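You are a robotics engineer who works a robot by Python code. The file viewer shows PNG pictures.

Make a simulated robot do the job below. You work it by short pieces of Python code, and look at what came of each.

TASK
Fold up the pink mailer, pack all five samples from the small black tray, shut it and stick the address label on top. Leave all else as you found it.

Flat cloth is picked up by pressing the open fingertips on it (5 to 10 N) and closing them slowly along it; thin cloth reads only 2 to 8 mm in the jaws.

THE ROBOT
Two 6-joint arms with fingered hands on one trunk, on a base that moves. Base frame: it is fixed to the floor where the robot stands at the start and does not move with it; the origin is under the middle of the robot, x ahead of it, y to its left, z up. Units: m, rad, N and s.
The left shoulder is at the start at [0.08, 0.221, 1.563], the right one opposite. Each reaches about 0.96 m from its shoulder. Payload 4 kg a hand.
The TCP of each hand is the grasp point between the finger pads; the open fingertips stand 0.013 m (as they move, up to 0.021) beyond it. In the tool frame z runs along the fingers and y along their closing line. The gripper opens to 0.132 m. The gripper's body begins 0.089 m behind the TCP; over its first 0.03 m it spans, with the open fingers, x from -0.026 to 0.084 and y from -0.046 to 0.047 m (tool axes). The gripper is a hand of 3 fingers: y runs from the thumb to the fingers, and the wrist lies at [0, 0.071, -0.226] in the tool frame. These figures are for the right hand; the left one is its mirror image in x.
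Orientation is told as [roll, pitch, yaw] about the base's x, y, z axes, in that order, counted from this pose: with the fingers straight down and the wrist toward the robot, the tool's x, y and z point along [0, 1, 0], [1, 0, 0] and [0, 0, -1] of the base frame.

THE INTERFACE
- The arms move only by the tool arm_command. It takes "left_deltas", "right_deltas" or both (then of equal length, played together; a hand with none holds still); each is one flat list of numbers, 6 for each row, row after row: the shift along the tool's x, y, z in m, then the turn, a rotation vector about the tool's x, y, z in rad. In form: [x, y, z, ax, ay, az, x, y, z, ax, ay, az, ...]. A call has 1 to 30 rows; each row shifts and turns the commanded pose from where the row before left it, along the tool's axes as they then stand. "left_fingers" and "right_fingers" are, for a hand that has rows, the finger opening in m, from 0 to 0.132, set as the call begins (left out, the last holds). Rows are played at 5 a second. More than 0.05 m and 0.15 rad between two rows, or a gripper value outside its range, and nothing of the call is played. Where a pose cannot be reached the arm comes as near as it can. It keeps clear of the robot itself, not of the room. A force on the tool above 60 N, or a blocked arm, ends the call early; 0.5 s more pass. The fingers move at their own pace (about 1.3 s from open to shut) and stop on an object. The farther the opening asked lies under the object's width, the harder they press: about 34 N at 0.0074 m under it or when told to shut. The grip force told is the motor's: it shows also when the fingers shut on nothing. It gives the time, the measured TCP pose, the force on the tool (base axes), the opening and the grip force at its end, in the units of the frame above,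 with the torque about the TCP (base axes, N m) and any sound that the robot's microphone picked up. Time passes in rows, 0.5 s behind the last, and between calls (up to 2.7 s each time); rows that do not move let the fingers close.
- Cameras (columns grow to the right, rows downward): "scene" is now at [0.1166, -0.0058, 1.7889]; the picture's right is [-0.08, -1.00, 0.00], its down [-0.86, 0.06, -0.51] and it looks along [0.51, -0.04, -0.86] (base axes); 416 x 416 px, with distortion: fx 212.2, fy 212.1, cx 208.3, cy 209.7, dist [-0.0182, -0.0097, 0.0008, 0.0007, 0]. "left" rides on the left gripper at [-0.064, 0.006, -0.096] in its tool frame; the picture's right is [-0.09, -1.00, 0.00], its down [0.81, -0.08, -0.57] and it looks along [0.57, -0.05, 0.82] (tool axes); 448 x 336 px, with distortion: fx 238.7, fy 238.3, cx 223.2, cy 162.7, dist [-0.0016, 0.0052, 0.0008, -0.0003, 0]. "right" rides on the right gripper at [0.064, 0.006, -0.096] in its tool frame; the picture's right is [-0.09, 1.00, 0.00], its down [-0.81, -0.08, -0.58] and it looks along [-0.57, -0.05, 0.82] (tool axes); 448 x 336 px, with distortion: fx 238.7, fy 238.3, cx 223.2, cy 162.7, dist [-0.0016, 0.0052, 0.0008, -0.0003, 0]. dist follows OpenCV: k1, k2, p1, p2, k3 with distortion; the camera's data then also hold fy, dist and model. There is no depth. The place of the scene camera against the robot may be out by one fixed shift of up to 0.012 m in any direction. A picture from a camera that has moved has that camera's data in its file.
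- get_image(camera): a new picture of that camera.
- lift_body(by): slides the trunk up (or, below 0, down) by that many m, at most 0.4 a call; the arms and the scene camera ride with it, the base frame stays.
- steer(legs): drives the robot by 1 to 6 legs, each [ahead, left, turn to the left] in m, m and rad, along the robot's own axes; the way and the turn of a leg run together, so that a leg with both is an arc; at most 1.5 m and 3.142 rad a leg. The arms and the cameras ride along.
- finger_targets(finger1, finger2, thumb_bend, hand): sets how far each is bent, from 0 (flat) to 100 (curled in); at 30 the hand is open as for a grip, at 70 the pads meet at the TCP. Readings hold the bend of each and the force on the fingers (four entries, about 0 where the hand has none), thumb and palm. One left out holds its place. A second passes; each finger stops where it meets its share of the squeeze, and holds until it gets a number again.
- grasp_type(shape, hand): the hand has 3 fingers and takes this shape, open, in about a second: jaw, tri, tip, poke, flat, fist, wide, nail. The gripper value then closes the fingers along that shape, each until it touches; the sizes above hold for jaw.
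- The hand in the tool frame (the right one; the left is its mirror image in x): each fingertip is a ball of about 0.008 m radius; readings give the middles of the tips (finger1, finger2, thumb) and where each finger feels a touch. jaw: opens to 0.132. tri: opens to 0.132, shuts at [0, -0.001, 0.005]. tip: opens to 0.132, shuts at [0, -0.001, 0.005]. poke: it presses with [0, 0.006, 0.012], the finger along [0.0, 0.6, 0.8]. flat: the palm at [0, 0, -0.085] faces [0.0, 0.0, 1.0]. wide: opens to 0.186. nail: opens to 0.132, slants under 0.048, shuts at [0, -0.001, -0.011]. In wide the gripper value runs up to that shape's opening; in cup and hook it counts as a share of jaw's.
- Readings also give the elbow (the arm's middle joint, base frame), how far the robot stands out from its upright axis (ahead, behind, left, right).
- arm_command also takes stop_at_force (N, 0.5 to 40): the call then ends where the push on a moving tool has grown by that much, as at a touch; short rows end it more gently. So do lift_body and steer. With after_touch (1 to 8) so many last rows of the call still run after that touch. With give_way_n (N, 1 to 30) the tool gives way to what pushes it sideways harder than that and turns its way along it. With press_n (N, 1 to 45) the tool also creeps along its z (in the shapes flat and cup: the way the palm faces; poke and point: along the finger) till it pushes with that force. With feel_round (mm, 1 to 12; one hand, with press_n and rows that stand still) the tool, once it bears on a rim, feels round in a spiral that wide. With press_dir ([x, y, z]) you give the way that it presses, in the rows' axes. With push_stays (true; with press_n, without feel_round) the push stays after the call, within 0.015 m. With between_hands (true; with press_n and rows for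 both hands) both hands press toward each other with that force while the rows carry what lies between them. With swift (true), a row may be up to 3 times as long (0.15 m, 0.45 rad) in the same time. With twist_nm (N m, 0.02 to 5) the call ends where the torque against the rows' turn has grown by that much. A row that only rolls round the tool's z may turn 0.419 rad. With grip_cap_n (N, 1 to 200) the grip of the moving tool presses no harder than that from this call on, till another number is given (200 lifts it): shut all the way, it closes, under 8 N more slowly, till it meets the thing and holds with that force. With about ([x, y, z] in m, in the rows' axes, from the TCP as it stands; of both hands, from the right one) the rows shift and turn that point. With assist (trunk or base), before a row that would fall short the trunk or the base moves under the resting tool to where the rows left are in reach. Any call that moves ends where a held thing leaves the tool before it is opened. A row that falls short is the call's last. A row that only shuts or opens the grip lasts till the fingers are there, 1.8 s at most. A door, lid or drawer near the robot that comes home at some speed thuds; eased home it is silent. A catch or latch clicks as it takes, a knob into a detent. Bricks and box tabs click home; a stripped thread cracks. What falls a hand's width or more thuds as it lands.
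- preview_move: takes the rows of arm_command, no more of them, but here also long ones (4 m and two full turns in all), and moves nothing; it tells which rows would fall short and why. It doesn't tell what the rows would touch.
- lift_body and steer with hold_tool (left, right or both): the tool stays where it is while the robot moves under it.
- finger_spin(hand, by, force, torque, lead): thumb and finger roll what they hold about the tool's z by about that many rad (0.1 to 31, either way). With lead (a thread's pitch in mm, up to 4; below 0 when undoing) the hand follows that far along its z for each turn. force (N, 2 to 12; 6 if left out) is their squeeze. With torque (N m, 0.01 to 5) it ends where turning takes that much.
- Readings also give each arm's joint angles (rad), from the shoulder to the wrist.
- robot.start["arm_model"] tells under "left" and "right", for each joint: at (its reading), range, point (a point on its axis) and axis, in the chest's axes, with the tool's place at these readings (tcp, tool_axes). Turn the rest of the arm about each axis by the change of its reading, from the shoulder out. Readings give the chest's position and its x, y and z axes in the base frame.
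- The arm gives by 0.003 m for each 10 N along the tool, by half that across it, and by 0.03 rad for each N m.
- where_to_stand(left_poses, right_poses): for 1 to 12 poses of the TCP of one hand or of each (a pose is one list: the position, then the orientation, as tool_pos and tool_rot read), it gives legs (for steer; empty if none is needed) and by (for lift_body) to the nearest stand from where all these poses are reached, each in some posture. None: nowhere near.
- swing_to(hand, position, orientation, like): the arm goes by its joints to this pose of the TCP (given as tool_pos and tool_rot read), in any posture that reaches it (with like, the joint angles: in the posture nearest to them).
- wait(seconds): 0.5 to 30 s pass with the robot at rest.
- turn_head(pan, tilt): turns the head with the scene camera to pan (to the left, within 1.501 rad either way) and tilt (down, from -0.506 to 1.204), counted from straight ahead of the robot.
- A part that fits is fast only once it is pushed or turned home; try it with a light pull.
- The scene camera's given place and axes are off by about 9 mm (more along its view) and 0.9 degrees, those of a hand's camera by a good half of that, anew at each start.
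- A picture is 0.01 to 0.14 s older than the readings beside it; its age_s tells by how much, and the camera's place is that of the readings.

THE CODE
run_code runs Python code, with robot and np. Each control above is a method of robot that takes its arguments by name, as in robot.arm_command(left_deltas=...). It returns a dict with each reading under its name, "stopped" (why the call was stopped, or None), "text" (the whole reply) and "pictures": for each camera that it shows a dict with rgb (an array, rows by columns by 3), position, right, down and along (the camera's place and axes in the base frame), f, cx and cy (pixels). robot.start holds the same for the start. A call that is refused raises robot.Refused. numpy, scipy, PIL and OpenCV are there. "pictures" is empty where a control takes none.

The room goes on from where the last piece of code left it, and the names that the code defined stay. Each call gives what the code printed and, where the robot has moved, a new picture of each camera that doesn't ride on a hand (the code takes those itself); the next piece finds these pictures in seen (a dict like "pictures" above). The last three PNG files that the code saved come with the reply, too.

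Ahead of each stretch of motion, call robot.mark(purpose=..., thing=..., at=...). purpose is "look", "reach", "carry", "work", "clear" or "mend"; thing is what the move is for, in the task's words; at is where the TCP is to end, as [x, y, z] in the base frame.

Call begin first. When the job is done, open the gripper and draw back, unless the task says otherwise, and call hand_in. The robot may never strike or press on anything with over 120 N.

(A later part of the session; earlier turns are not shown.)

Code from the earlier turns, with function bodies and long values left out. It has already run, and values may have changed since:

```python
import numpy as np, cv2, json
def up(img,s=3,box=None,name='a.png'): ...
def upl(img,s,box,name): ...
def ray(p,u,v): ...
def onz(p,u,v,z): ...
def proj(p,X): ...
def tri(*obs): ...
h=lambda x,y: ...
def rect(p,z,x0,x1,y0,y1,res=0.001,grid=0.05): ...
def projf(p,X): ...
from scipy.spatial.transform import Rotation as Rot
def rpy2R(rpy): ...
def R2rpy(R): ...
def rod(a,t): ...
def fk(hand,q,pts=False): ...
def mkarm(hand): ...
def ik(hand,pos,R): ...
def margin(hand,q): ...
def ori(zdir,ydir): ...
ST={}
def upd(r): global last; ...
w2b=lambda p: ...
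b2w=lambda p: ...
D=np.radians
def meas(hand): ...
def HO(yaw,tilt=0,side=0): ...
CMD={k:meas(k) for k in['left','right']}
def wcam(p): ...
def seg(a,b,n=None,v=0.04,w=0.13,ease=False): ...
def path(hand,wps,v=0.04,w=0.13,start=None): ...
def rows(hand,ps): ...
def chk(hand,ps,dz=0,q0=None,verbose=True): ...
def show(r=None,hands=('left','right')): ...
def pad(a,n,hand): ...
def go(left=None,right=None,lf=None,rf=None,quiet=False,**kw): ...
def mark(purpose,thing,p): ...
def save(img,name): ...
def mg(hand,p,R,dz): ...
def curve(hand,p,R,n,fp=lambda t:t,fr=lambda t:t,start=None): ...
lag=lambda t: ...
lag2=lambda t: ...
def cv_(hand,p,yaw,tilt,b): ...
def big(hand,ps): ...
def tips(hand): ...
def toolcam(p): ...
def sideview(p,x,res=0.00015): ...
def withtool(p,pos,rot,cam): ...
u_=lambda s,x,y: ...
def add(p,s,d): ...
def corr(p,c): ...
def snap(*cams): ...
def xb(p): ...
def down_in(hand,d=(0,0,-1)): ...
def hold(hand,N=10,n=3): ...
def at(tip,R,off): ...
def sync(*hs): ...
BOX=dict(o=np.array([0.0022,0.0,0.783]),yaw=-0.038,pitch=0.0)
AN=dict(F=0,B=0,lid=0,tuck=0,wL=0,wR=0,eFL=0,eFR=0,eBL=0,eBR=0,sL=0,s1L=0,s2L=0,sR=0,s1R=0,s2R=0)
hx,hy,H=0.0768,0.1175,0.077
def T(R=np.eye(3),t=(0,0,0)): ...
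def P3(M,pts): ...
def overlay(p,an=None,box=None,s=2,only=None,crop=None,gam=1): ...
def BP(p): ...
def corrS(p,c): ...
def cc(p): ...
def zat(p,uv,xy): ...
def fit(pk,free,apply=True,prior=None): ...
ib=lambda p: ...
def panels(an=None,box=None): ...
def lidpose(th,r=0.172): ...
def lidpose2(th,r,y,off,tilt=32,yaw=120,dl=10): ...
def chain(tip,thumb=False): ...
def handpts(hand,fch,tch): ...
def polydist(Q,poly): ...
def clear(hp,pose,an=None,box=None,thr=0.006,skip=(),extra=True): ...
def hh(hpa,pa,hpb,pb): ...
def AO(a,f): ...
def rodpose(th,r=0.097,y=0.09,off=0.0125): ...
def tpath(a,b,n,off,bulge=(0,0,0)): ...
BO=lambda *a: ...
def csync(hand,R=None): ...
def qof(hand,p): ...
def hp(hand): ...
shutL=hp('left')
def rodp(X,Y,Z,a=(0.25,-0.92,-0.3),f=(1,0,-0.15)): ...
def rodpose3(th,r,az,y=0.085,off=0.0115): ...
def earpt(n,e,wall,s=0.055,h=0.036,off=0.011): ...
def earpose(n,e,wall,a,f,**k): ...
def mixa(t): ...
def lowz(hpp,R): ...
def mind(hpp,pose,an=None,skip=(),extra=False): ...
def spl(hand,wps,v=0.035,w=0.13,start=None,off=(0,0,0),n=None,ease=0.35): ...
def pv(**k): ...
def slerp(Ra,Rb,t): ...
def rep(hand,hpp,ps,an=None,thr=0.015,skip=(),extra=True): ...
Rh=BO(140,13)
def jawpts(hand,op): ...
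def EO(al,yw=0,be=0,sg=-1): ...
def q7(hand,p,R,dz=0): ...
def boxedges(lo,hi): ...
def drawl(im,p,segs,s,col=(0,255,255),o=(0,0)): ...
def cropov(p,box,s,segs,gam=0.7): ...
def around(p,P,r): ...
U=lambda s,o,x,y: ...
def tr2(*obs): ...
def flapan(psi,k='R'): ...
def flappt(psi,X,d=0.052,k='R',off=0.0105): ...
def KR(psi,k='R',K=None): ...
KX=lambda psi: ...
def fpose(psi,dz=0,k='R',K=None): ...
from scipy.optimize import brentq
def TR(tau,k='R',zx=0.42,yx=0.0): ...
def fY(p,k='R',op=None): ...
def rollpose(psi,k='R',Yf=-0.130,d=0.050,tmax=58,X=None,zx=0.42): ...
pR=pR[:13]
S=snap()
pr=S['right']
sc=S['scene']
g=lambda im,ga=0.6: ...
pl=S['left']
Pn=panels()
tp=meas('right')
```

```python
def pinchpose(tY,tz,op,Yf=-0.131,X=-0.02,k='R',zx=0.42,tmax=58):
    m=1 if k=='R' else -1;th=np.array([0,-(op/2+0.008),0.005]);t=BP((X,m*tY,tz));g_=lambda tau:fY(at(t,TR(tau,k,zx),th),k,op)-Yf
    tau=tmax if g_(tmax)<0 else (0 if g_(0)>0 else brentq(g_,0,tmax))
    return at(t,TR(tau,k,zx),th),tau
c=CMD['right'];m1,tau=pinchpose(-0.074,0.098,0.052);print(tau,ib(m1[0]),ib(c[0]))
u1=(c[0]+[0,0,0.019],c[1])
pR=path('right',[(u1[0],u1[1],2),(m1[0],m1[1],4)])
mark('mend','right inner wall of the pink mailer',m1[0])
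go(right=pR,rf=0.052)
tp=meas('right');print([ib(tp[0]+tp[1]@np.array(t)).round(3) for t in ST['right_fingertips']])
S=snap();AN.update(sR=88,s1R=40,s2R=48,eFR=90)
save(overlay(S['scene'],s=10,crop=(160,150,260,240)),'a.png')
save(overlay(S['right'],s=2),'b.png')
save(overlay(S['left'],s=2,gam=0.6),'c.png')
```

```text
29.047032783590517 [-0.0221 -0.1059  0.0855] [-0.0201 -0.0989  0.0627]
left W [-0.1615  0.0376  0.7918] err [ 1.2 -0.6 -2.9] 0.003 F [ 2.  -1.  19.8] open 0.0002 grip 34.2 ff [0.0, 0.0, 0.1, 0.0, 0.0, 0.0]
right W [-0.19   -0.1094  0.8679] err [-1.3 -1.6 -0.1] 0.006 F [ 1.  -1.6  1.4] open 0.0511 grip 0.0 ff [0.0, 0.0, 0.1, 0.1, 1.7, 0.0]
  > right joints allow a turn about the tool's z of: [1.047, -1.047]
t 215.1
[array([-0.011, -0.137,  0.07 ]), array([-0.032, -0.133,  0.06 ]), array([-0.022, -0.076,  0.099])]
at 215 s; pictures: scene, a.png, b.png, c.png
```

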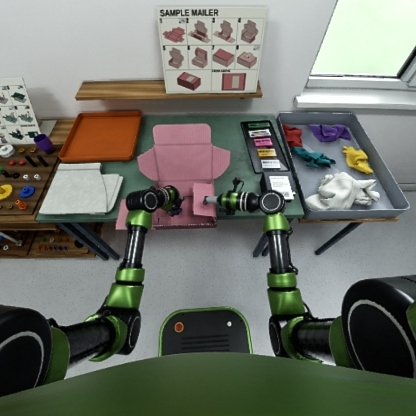

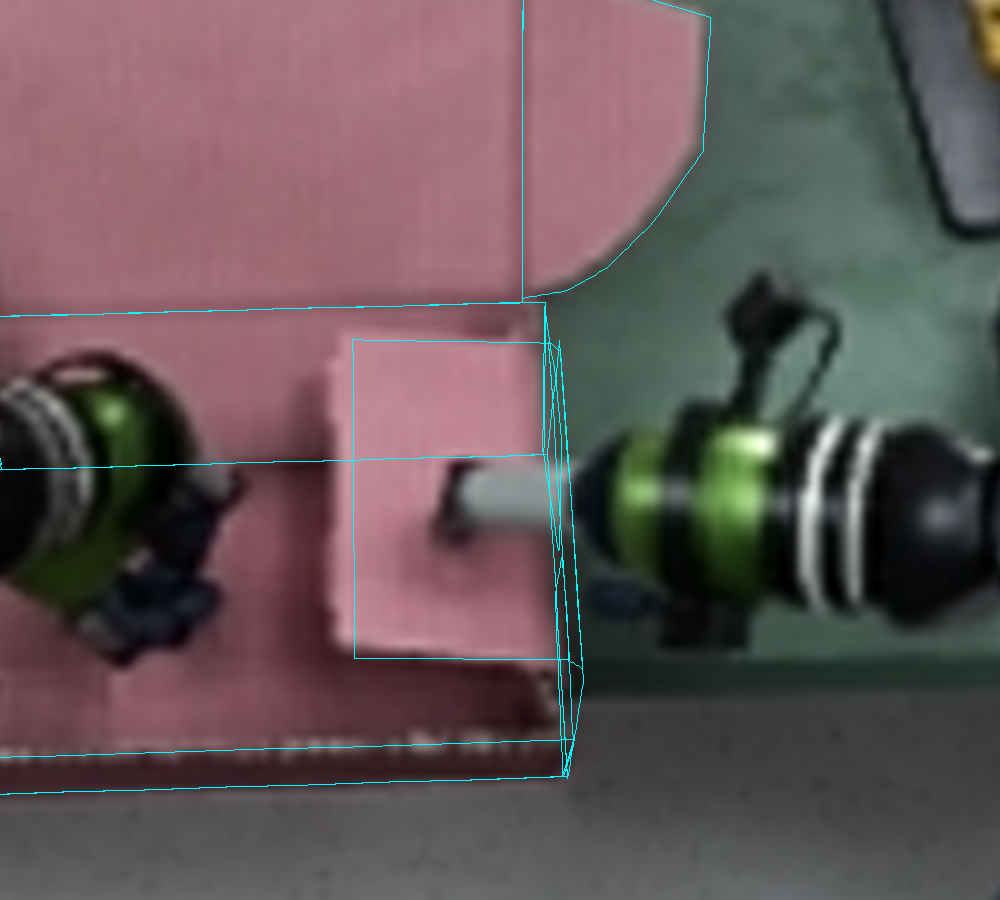

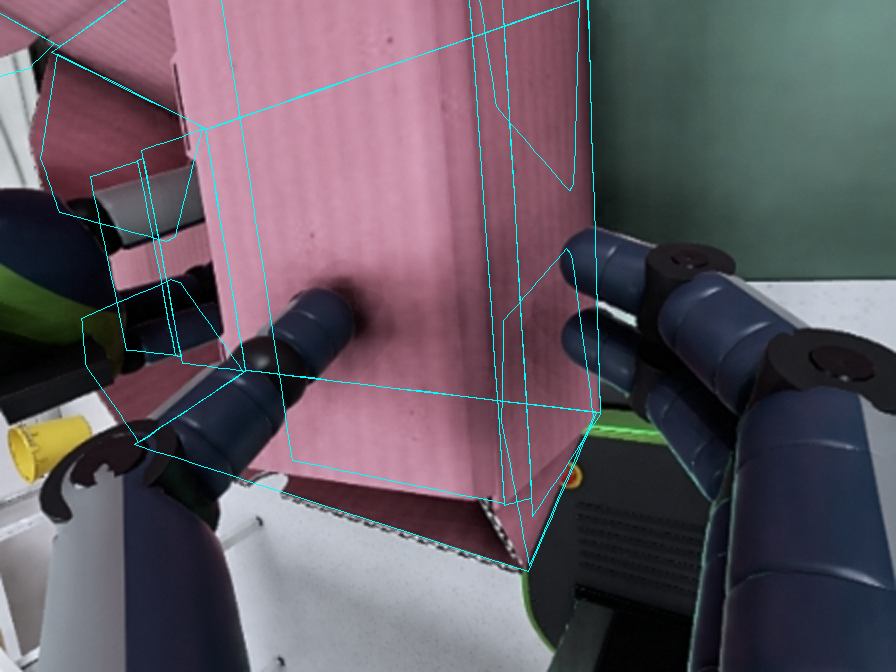

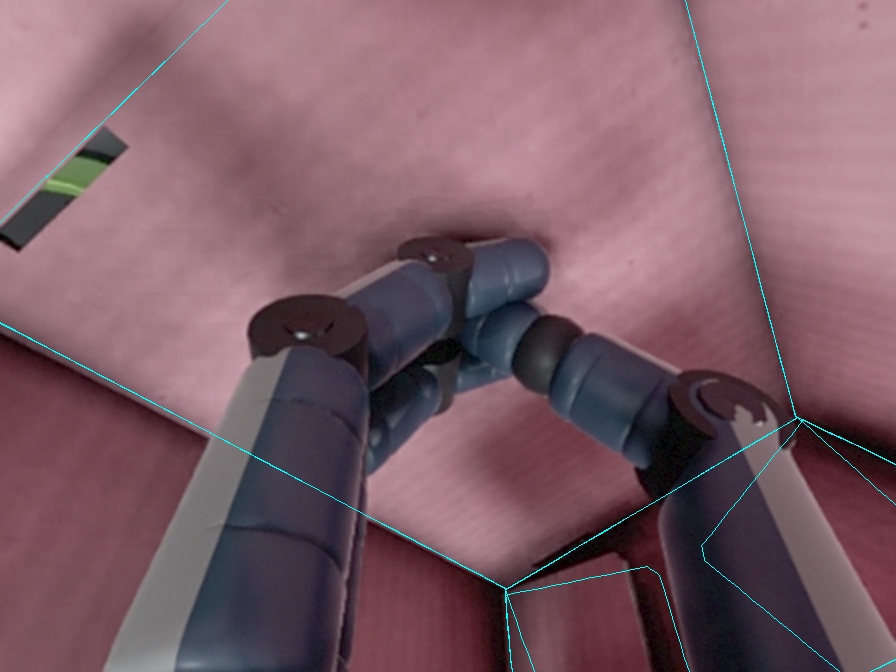

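```python
pr=S['right'];sc=S['scene'];pl=S['left']
upl(g(pr['rgb']),5,(90,170,320,310),'a.png')
upl(g(sc['rgb'],0.8),14,(180,170,235,235),'b.png')
upl(g(S['left']['rgb'],0.5),5,(170,220,350,336),'c.png')
```

```text
at 215 s; pictures: a.png, b.png, c.png
```

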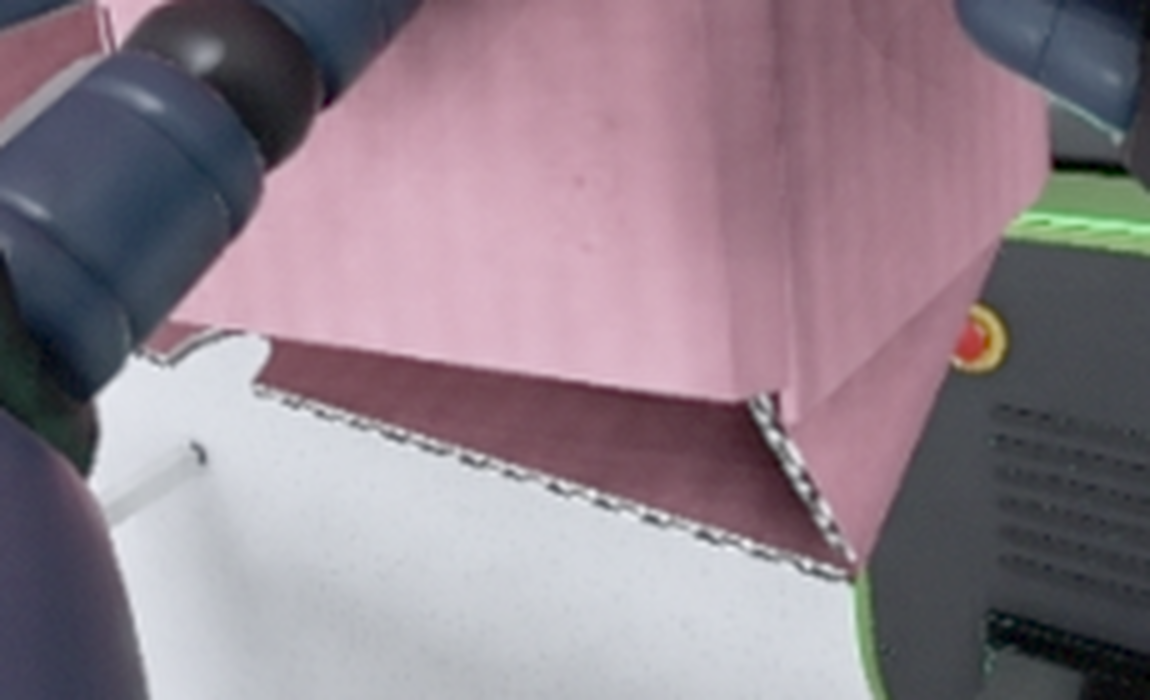

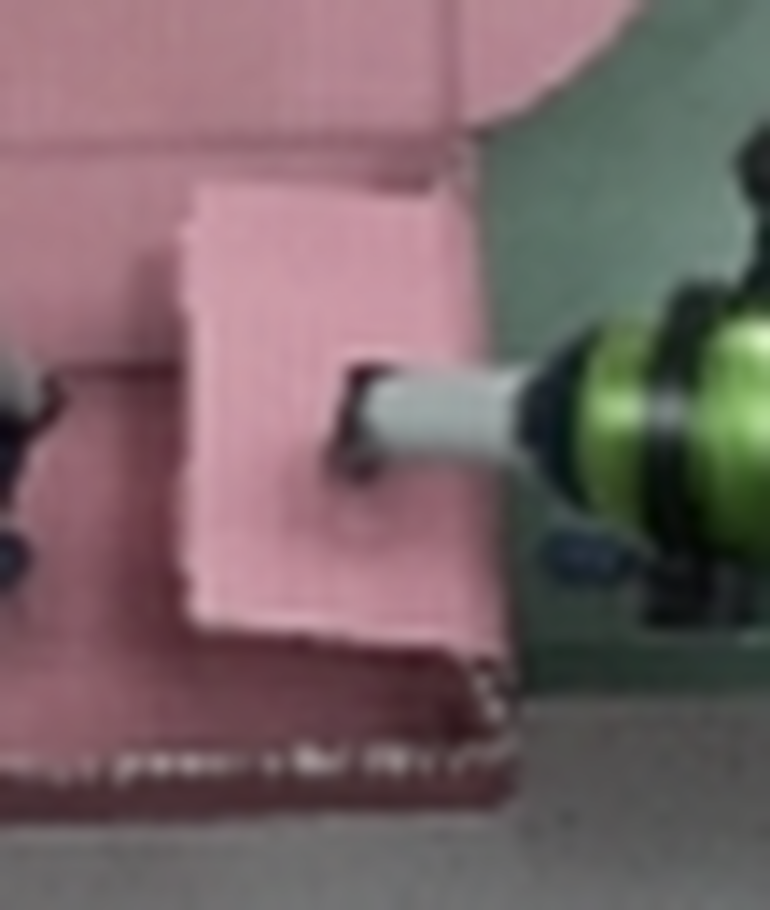

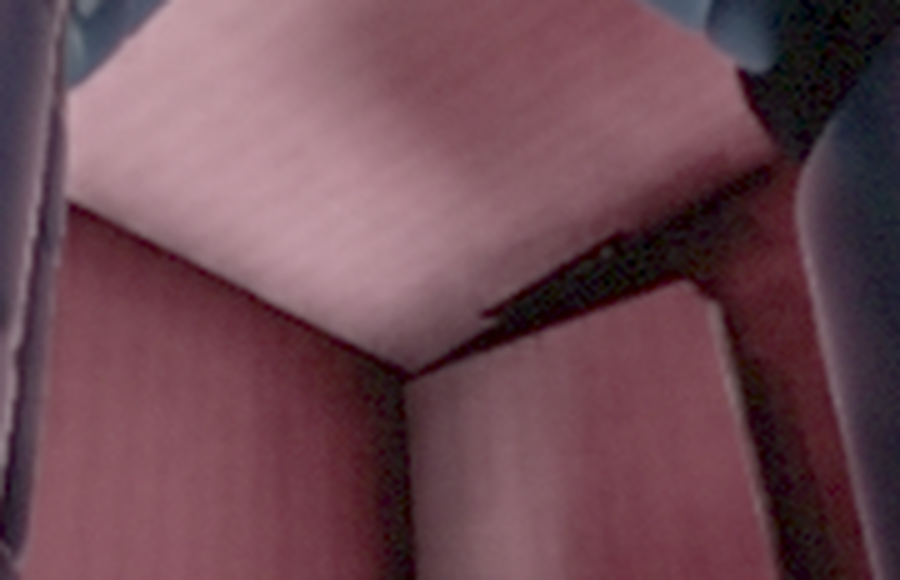

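```python
AN.update(sR=94,s1R=25,s2R=50,eFR=108,F=73)
fit([(pr,5,'sR',(0.078,-0.0775,-0.002),(795,425),(90,170)),(pr,5,'s2R',(0,-0.0715,-0.002),(738,402),(90,170)),(pr,5,'s2R',(0.076,-0.0715,-0.002),(168,320),(90,170)),
     (pr,5,'F',(H,0.116,-0.001),(860,580),(90,170)),(pl,5,'eFR',(0.069,-0.003),(692,280),(170,220)),(pr,5,'base',(-hx,-hy-0.002),(1050,178),(90,170)),
     (sc,14,'s2R',(0.076,-0.0715,-0.002),(192,626),(180,170)),(sc,14,'s2R',(0.076,0.0715,-0.002),(195,186),(180,170)),(sc,14,'F',(H,0.116),(505,755),(180,170))],['sR','s1R','s2R','F','eFR'])
Pn=panels()
for n in('eFR','sR','s2R'):print(n,[ib(x).round(3) for x in P3(*Pn[n])])
```

```text
{'sR': 96.9, 's1R': 3.0, 's2R': 69.1, 'F': 74.0, 'eFR': 110.5} res [ 0.6 -1.5 -1.8  0.7  1.5  2.5  2.3  0.3  0.2 -0.8  2.6  1.1 -0.2 -0.5
 -0.4 -1.2  1.4 -0.1]
eFR [array([-0.078, -0.116,  0.003]), array([-0.016, -0.091,  0.021]), array([-0.013, -0.09 ,  0.026]), array([-0.028, -0.09 ,  0.077]), array([-0.052, -0.098,  0.082]), array([-0.097, -0.115,  0.072])]
sR [array([-0.078, -0.118,  0.   ]), array([-0.078, -0.108,  0.077]), array([ 0.078, -0.108,  0.077]), array([ 0.078, -0.118,  0.   ])]
s2R [array([-0.072, -0.107,  0.085]), array([-0.072, -0.031,  0.1  ]), array([ 0.072, -0.031,  0.1  ]), array([ 0.072, -0.107,  0.085])]
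at 215 s; pictures: none, as the robot has not moved
```

```python
m2,tau=pinchpose(-0.077,0.079,0.052);print(tau)
mark('work','right inner wall of the pink mailer',m2[0])
go(right=path('right',[(m2[0],m2[1],5)]),stop_at_force=9)
tp=meas('right');print([ib(tp[0]+tp[1]@np.array(t)).round(3) for t in ST['right_fingertips']])
S=snap();AN.update(sR=89,s1R=50,s2R=65,eFR=90)
save(overlay(S['scene'],s=10,crop=(160,150,260,240)),'a.png')
save(overlay(S['right'],s=2),'b.png')
save(overlay(S['left'],s=2,gam=0.6),'c.png')
```

```text
33.39343858043844
STOPPED: stopped in row 5 (right hand): the force on the tool changed by as much as was asked; the commanded pose now lies on the row's line, as far along as the tool got
left W [-0.1616  0.0376  0.7918] err [ 1.1 -0.6 -2.9] 0.003 F [ 2.7 -2.2 19.1] open 0.0002 grip 33.4 ff [0.0, 0.0, 0.0, 0.0, 0.1, 0.0]
right W [-0.1908 -0.1084  0.865 ] err [-2.1  1.3 18.4] 0.015 F [-0.   1.6  6.2] open 0.0525 grip 0.1 ff [0.0, 0.1, 0.0, 0.1, 5.8, 0.0]
  > right joints allow a turn about the tool's z of: [1.047, -1.047]
  > stopped in row 5 (right hand): the force on the tool changed by as much as was asked; the commanded pose now lies on the row's line, as far along as the tool got
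t 216.6
[array([-0.011, -0.135,  0.065]), array([-0.033, -0.13 ,  0.055]), array([-0.024, -0.075,  0.099])]
at 217 s; pictures: scene, a.png, b.png, c.png
```

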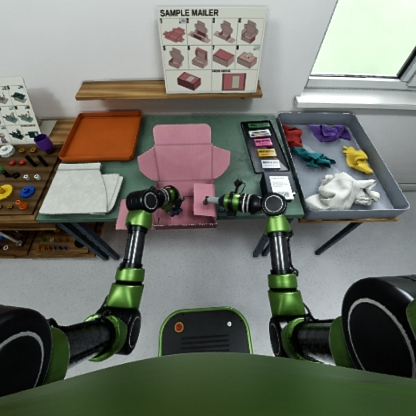

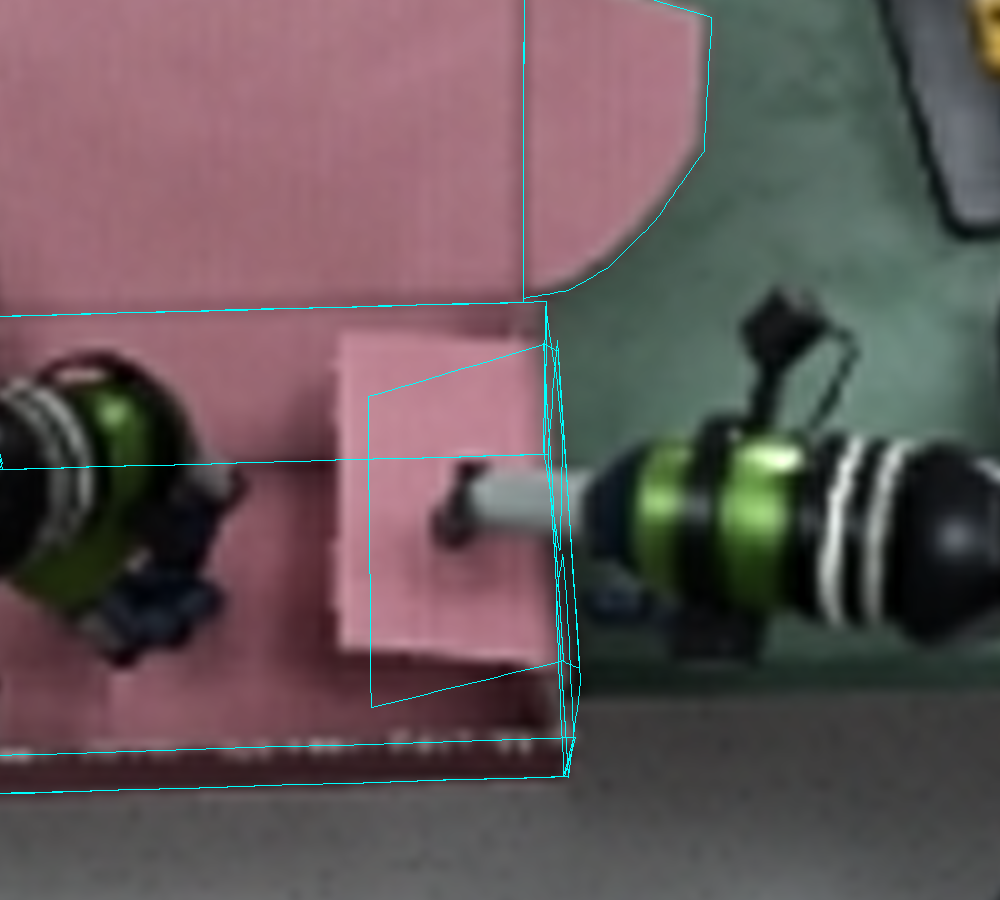

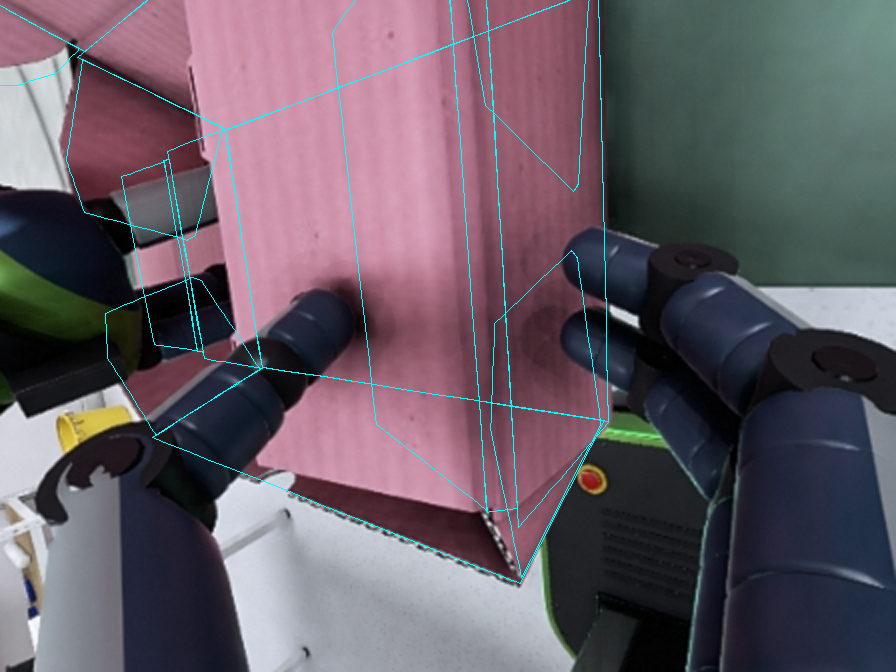

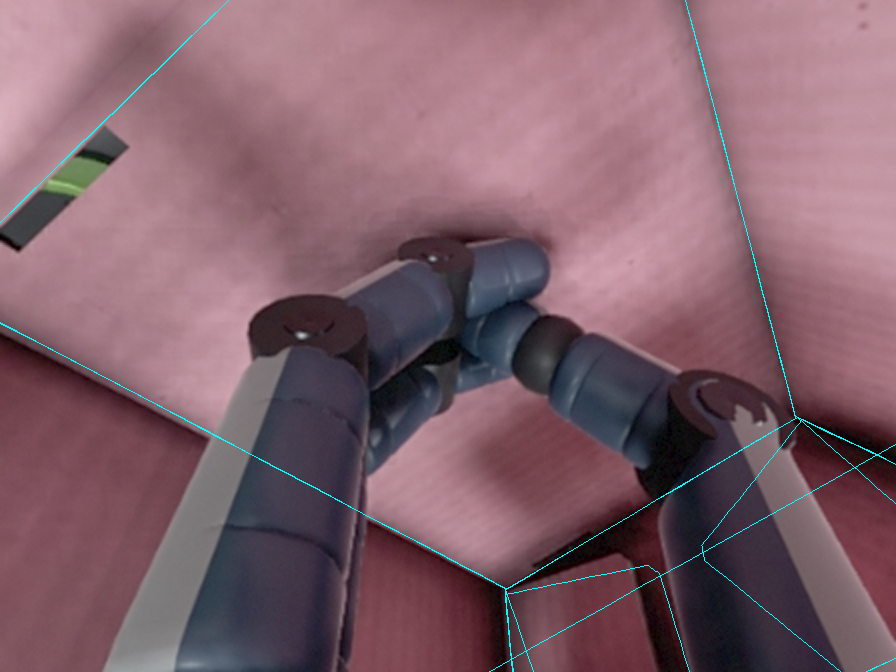

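```python
AN.update(sR=95,s1R=5,s2R=72,eFR=108,eBR=108,F=74,B=71.5,eBL=79,eFL=72,wL=35,lid=-3)
def EOL(al,yw=0,be=0):
    return rod([0,0,1],BOX['yaw']-D(yw))@rod([0,1,0],D(be))@ori(np.array([0,-np.sin(D(al)),-np.cos(D(al))]),np.array([-1.,0,0]))
def tipz(op):return np.interp(op/2+0.008,[0.008,0.04,0.0745,0.081,0.087,0.097,0.101],[0.005,0.0055,0.005,0.0,-0.0035,-0.009,-0.013])
def thoff(op):return np.array([0,-(op/2+0.008),tipz(op)])
def ftips(p,op):return [ib(p[0]+p[1]@np.array([x,op/2+0.008,tipz(op)])).round(3) for x in(0.012,-0.012)]
up_=dict(F=90,B=91,lid=0)
for al in(66,72):
 for be in(-14,-18):
  for yw in(0,-5):
    R=EOL(al,yw,be)
    a=at(BP((0.058,0.100,0.086)),R,thoff(0.162));b=at(BP((0.031,0.098,0.073)),R,thoff(0.108))
    print(al,be,yw,mg('left',*a,0),mg('left',*b,0),*ftips(a,0.162),clear(jawpts('left',0.162),a,thr=0.016))
    print('        ',*ftips(b,0.108),clear(jawpts('left',0.108),b,up_,thr=0.016))
```

```text
66 -14 0  0.20( 2.8)  0.22( 2.8) [-0.117  0.095  0.054] [-0.112  0.105  0.032] ['F/f2m -1', 'eFL/f2m -0', 'eBL/thm 1']
         [-0.092  0.093  0.054] [-0.087  0.103  0.032] ['F/f1d -1', 'eFL/f1d 3', 'eBL/thm 3']
66 -14 -5  0.17( 2.8)  0.19( 2.8) [-0.116  0.08   0.054] [-0.112  0.09   0.032] ['F/f2m -6', 'eFL/f2m -4', 'eBL/thm 2']
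         [-0.091  0.082  0.054] [-0.087  0.093  0.032] ['F/f1d -1', 'eFL/f1m 5', 'eBL/thm 3']
66 -18 0  0.31( 2.7)  0.32( 2.7) [-0.115  0.095  0.041] [-0.108  0.105  0.021] ['F/f2m 1', 'eFL/f2m 1', 'eBL/thm 0']
         [-0.09   0.093  0.045] [-0.084  0.103  0.024] ['F/f1d -4', 'eFL/f1d 0', 'eBL/thm 3']
66 -18 -5  0.29( 2.7)  0.30( 2.7) [-0.114  0.08   0.041] [-0.108  0.09   0.021] ['F/f2m -5', 'eFL/f2m -4', 'eBL/thm 2']
         [-0.089  0.083  0.045] [-0.084  0.093  0.024] ['F/f1d -4', 'eFL/f1m 3', 'eBL/thm 3']
72 -14 0  0.24( 2.8)  0.25( 2.8) [-0.117  0.096  0.054] [-0.112  0.104  0.032] ['F/f2m 0', 'eFL/f2m 1', 'eBL/thm -1', 's1L/cam 16', 's2L/cam 12', 'table/cam 15']
         [-0.092  0.094  0.054] [-0.087  0.102  0.032] ['F/f1d -1', 'eFL/f1d 3', 'eBL/thm 0', 's2L/cam 9', 'table/cam 11']
72 -14 -5  0.22( 2.8)  0.23( 2.8) [-0.116  0.081  0.054] [-0.112  0.089  0.032] ['F/f2m -4', 'eFL/f2m -4', 'eBL/thm -0', 's1L/cam 13', 's2L/cam 12']
         [-0.091  0.084  0.054] [-0.086  0.091  0.032] ['F/f1d -1', 'eFL/f1m 4', 'eBL/thm 1', 's1L/cam 14', 's2L/cam 9', 'table/cam 14']
72 -18 0  0.35( 2.7)  0.35( 2.7) [-0.115  0.096  0.042] [-0.108  0.104  0.02 ] ['F/f2m 1', 'eFL/f2m 2', 'eBL/thm -2', 'sL/cam 16', 's1L/cam 11', 's2L/cam 7', 'table/cam 9']
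         [-0.09   0.094  0.046] [-0.083  0.102  0.024] ['F/f1d -4', 'eFL/f1d -0', 'eBL/thm 0', 's1L/cam 14', 's2L/cam 5', 'table/cam 7']
72 -18 -5  0.34( 2.7)  0.34( 2.7) [-0.114  0.081  0.042] [-0.107  0.089  0.02 ] ['F/f2m -3', 'eFL/f2m -3', 'eBL/thm -1', 'sL/cam 11', 's1L/cam 8', 's2L/cam 7', 'table/cam 10']
         [-0.09   0.084  0.046] [-0.083  0.092  0.024] ['F/f1d -4', 'eFL/f1m 2', 'eBL/thm 0', 'sL/cam 16', 's1L/cam 10', 's2L/cam 5', 'table/cam 9']
at 217 s; pictures: none, as the robot has not moved
```

```python
RL=EOL(68,0,-13)
la=at(BP((0.058,0.100,0.085)),RL,thoff(0.162));lb=at(BP((0.031,0.099,0.072)),RL,thoff(0.108))
csync('left',Rh);c=CMD['left'];print(ib(c[0]),np.degrees(Rot.from_matrix(c[1].T@RL).magnitude()))
lP=(la[0]+np.array([-0.022,0.058,0.024]),RL)
pL=spl('left',[(c[0]+[0,0,0.05],c[1]),(BP((-0.008,0.06,0.112)),slerp(c[1],RL,0.15)),(BP((-0.03,0.135,0.118)),slerp(c[1],RL,0.65)),lP],v=0.03,w=0.12)
print(len(pL));rep('left',shutL,pL,thr=0.02);print(pv(left=pL))
for op in(0.03,0.07,0.1,0.13,0.16,0.186):print(op,clear(jawpts('left',op),lP,thr=0.025))
l1=(la[0]+np.array([-0.012,0.022,0.016]),RL);l2=(la[0]+np.array([-0.002,0.002,0.009]),RL)
pL2=spl('left',[l1,l2,la],start=lP,v=0.014)
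rep('left',jawpts('left',0.162),pL2,thr=0.015);rep('left',jawpts('left',0.186),pL2[:3],thr=0.015)
```

```text
[ 0.0018  0.0422 -0.0003] 69.41818315014726
15
0 [0.002 0.042 0.018] ['base/thd 10', 'table/thd 13']
11 [-0.038  0.145  0.111] ['eFL/f1d 19']
12 [-0.043  0.15   0.103] ['eFL/f1d 15']
13 [-0.047  0.152  0.095] ['eFL/f1d 13']
14 [-0.051  0.154  0.087] ['eFL/f1d 13']
left n 15 min margin 0.15 at 14 max step 0.11 q end [ 0.5   0.03  0.    1.64  1.41 -1.35  2.85]
{'left': 'ok'}
0.03 ['eFL/thd 8']
0.07 ['F/f2d 22', 'eFL/f2d 18']
0.1 ['F/f2d 22', 'eFL/f2d 23', 'eBL/thd 25']
0.13 ['eBL/thd 21']
0.16 []
0.186 []
1 [-0.046  0.133  0.083] ['eBL/thd 15']
2 [-0.041  0.12   0.08 ] ['eBL/thd 10']
3 [-0.036  0.107  0.077] ['F/f2m 10', 'eFL/f2m 12', 'eBL/thd 10']
4 [-0.03   0.098  0.072] ['F/f2m 2', 'eFL/f2m 3', 'eBL/thm 8']
5 [-0.028  0.096  0.063] ['F/f2m -1', 'eFL/f2m -0', 'eBL/thm -0']
left n 6 min margin 0.15 at 0 max step 0.87 q end [ 0.34  0.02  0.    1.58  1.41 -1.18  2.81]
left n 3 min margin 0.15 at 0 max step 0.87 q end [ 0.42  0.01  0.    1.64  1.4  -1.26  2.85]
at 217 s; pictures: scene
```

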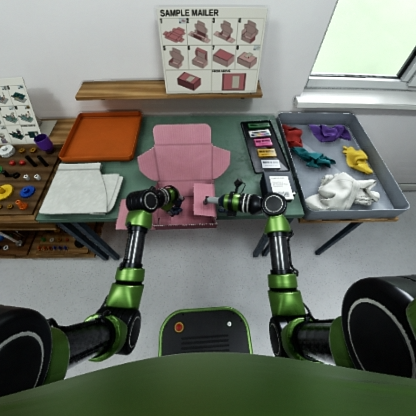

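```python
lP=(la[0]+np.array([-0.02,0.066,0.026]),RL)
pL=spl('left',[(c[0]+[0,0,0.05],c[1]),(BP((-0.008,0.06,0.114)),slerp(c[1],RL,0.15)),(BP((-0.03,0.14,0.118)),slerp(c[1],RL,0.65)),lP],v=0.03,w=0.12)
rep('left',shutL,pL,thr=0.015)
mark('reach','front and back walls of the pink mailer',la[0])
go(left=pL)
if not last.get('stopped'):
    upd(robot.grasp_type(shape='wide',hand='left'));show()
print(ST['left_fingertips'])
S=snap()
save(overlay(S['scene'],s=5,crop=(90,95,300,300)),'a.png')
save(overlay(S['left'],s=2),'b.png')
```

```text
0 [0.002 0.042 0.018] ['base/thd 11', 'table/thd 13']
left n 15 min margin 0.15 at 14 max step 0.11 q end [ 0.52  0.05  0.    1.63  1.41 -1.36  2.86]
left W [-0.2125  0.1597  0.8713] err [ 1.  -0.3 -0.5] 0.003 F [-0.5 -0.1 -0.4] open 0.0002 grip 33.7 ff [0.1, 0.0, 0.1, 0.1, 0.1, 0.0]
right W [-0.1904 -0.108   0.8647] err [ 0.4  0.4 -0.3] 0.001 F [-1.6 -0.7  6.2] open 0.0517 grip 0.1 ff [0.0, 0.0, 0.0, 0.0, 5.5, 0.0]
  > left joints allow a turn about the tool's z of: [1.222, 0.0]
t 220.5
left W [-0.2125  0.1597  0.8712] err [ 1.  -0.3 -0.6] 0.003 F [-0.7  0.1 -0.2] open 0.1849 grip 0.0 ff [0.0, 0.0, 0.1, 0.0, 0.0, 0.1]
right W [-0.1904 -0.108   0.8647] err [ 0.4  0.4 -0.3] 0.001 F [-0.8 -0.1  6.7] open 0.0517 grip 0.0 ff [0.0, 0.0, 0.0, 0.0, 5.6, 0.0]
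t 221.4
[[-0.012, 0.0965, -0.008], [0.0119, 0.0948, -0.0057], [0.0003, -0.1005, -0.0125]]
at 221 s; pictures: scene, a.png, b.png
```

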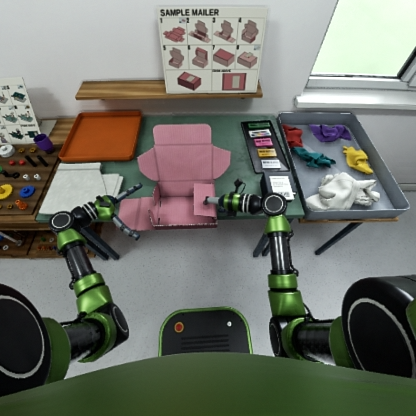

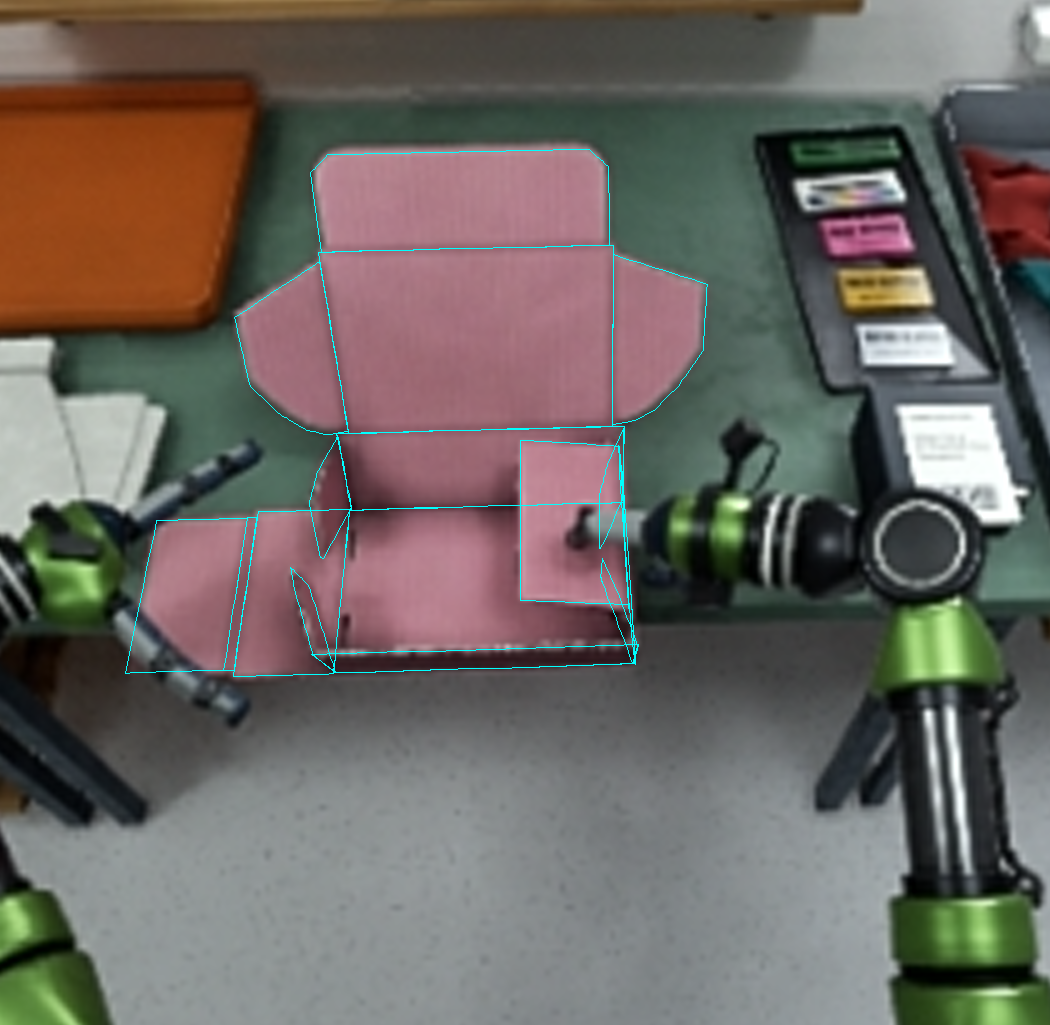

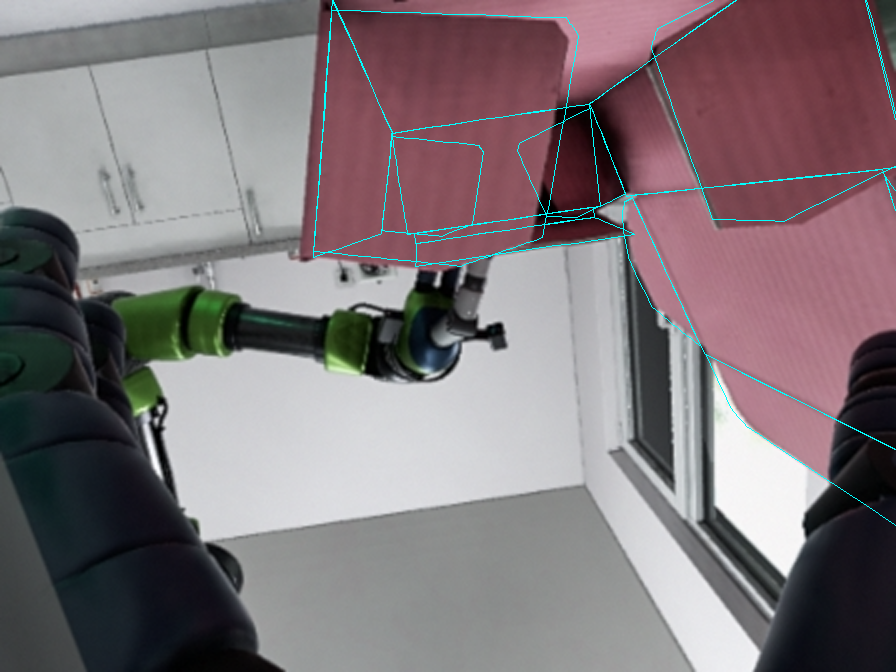

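```python
la=at(BP((0.056,0.100,0.083)),RL,thoff(0.162));lb=at(BP((0.030,0.099,0.071)),RL,thoff(0.108))
l1=(la[0]+np.array([-0.012,0.024,0.019]),RL);l2=(la[0]+np.array([-0.003,0.002,0.011]),RL)
pL2=spl('left',[l1,l2,la],v=0.013)
go(left=pL2,lf=0.162)
print(ST['left_fingertips'],ST['left_touch'] if 'left_touch' in ST else None)
S=snap()
save(overlay(S['scene'],s=5,crop=(90,95,300,300)),'a.png')
save(overlay(S['left'],s=2),'b.png')
```

```text
left W [-0.1958  0.0943  0.8434] err [-0.3  0.4 -0.4] 0.006 F [-0.3  0.6  1.8] open 0.1607 grip 0.1 ff [0.0, 0.1, 0.1, 0.1, 1.6, 0.0]
right W [-0.1904 -0.108   0.8632] err [ 0.4  0.4 -1.8] 0.003 F [0.6 1.3 5. ] open 0.0522 grip 0.0 ff [0.1, 0.0, 0.1, 0.0, 4.9, 0.0]
  > left joints allow a turn about the tool's z of: [1.396, 0.0]
t 223.6
[[-0.012, 0.0892, -0.004], [0.0123, 0.0882, -0.0041], [-0.0001, -0.0899, -0.0051]] [None, None, [-0.0092, -0.0775, -0.0316]]
at 224 s; pictures: scene, a.png, b.png
```

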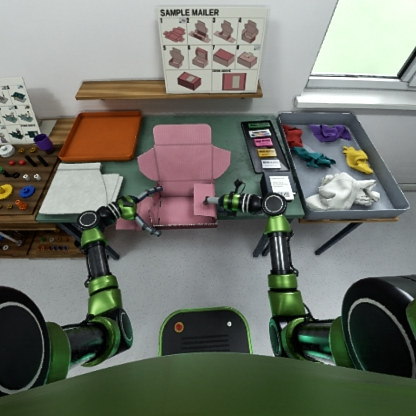

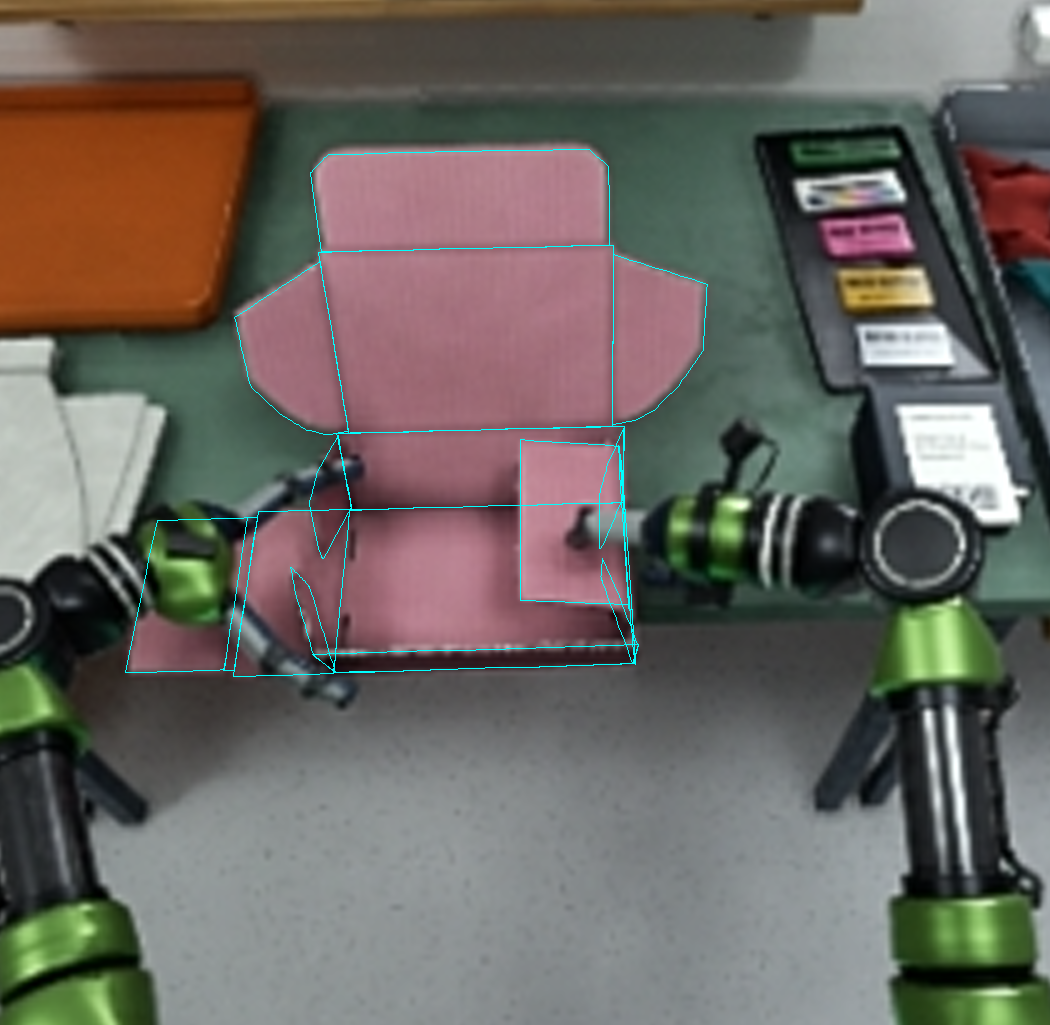

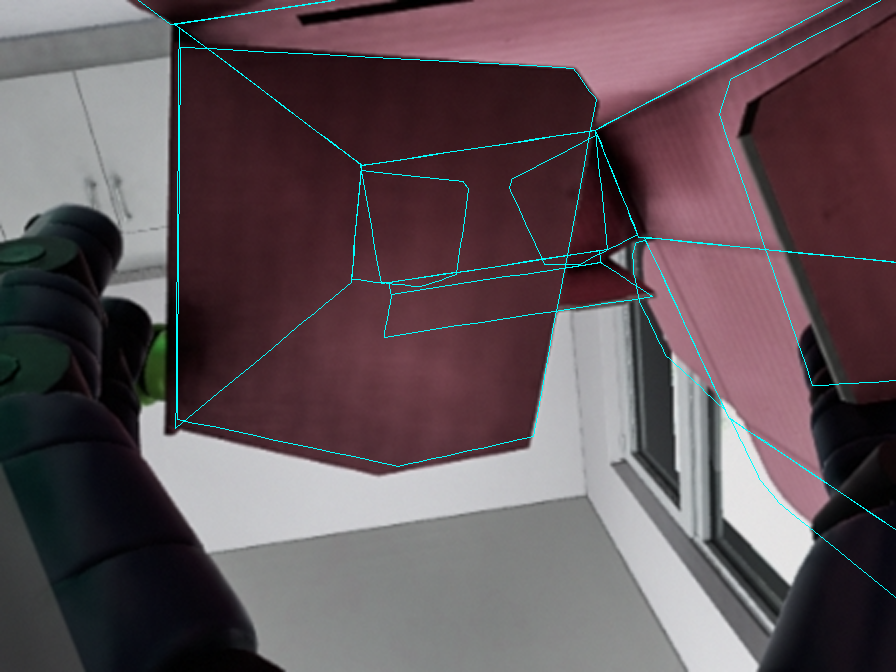

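```python
csync('right');cr=CMD['right'];print(ib(cr[0]),ib(meas('right')[0]))
ru=(cr[0]+[0,0,0.003],cr[1])
mark('work','front and back walls of the pink mailer',lb[0])
go(left=path('left',[(lb[0],lb[1],12)]),right=[ru]*12,lf=0.108)
print(ST['left_fingertips'],ST['left_touch'])
S=snap();AN.update(F=89,B=89,lid=0)
save(overlay(S['scene'],s=5,crop=(90,95,300,300)),'a.png')
save(overlay(S['left'],s=2,gam=0.7),'b.png')
save(overlay(S['right'],s=2),'c.png')
```

```text
[-0.0237 -0.1065  0.0799] [-0.0238 -0.1062  0.0807]
left W [-0.1965  0.1035  0.841 ] err [-0.5  1.5 -0.4] 0.003 F [ 0.4 -0.1 -0.3] open 0.1095 grip 0.3 ff [0.0, 0.0, 0.0, 0.0, 0.0, 0.0]
right W [-0.1906 -0.1079  0.8661] err [-0.2  0.5  0.7] 0.007 F [ 0.6 -0.5  2.1] open 0.0522 grip 0.0 ff [0.0, 0.0, 0.1, 0.0, 2.1, 0.0]
  > left joints allow a turn about the tool's z of: [1.396, -0.175]
  > right joints allow a turn about the tool's z of: [1.047, -1.047]
t 227.2
[[-0.0119, 0.0631, 0.0055], [0.0118, 0.0611, 0.0057], [0.0001, -0.0635, 0.0053]] [None, None, [-0.0092, -0.0775, -0.0316]]
at 227 s; pictures: scene, a.png, b.png, c.png
```

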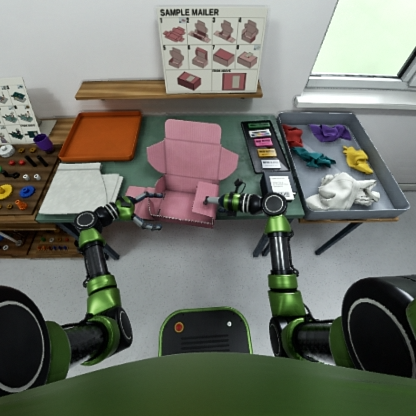

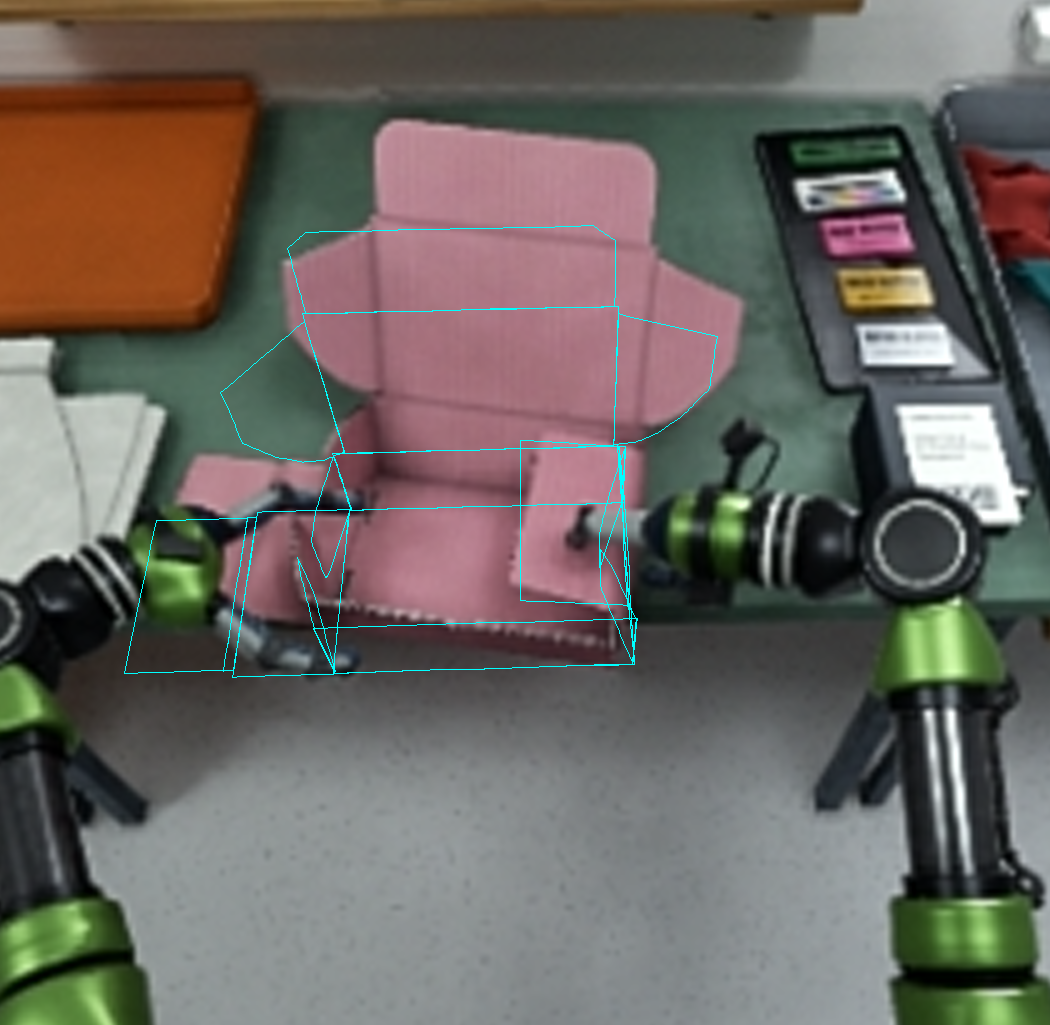

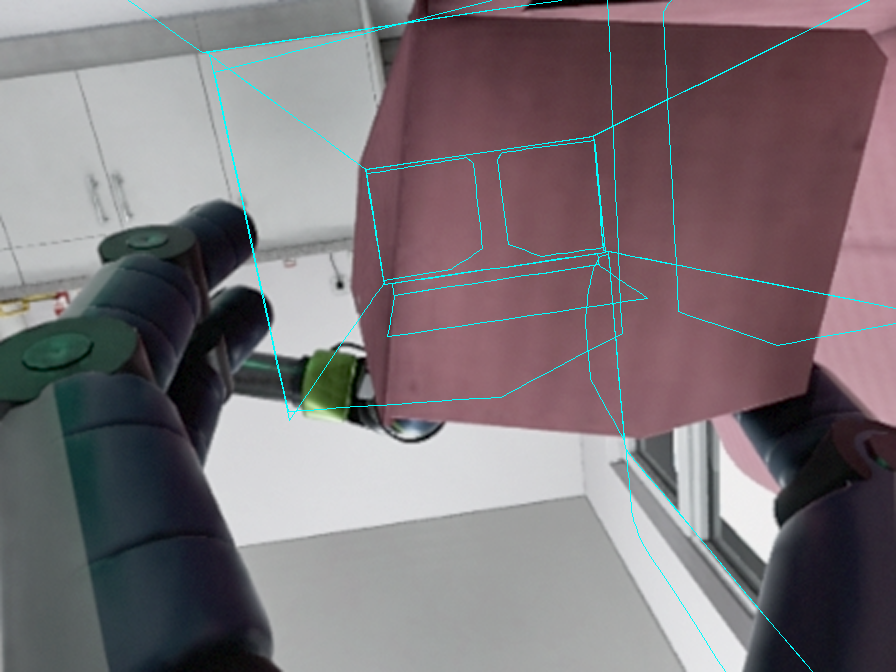

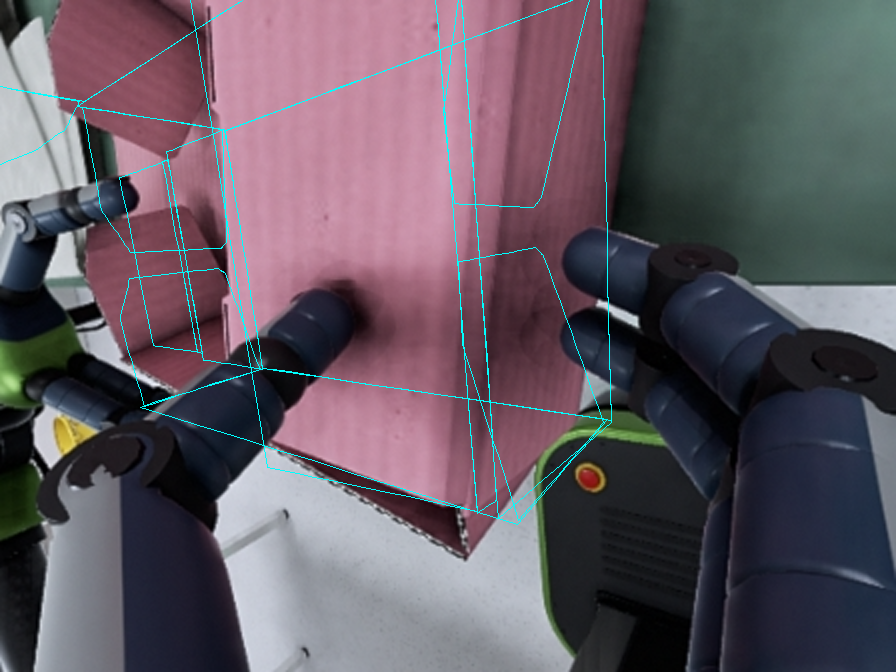

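```python
pr=S['right'];sc=S['scene'];pl=S['left']
upl(g(sc['rgb'],0.9),8,(120,110,245,235),'a.png')
upl(g(pr['rgb']),3,(0,0,340,300),'b.png')
```

```text
at 227 s; pictures: a.png, b.png
```

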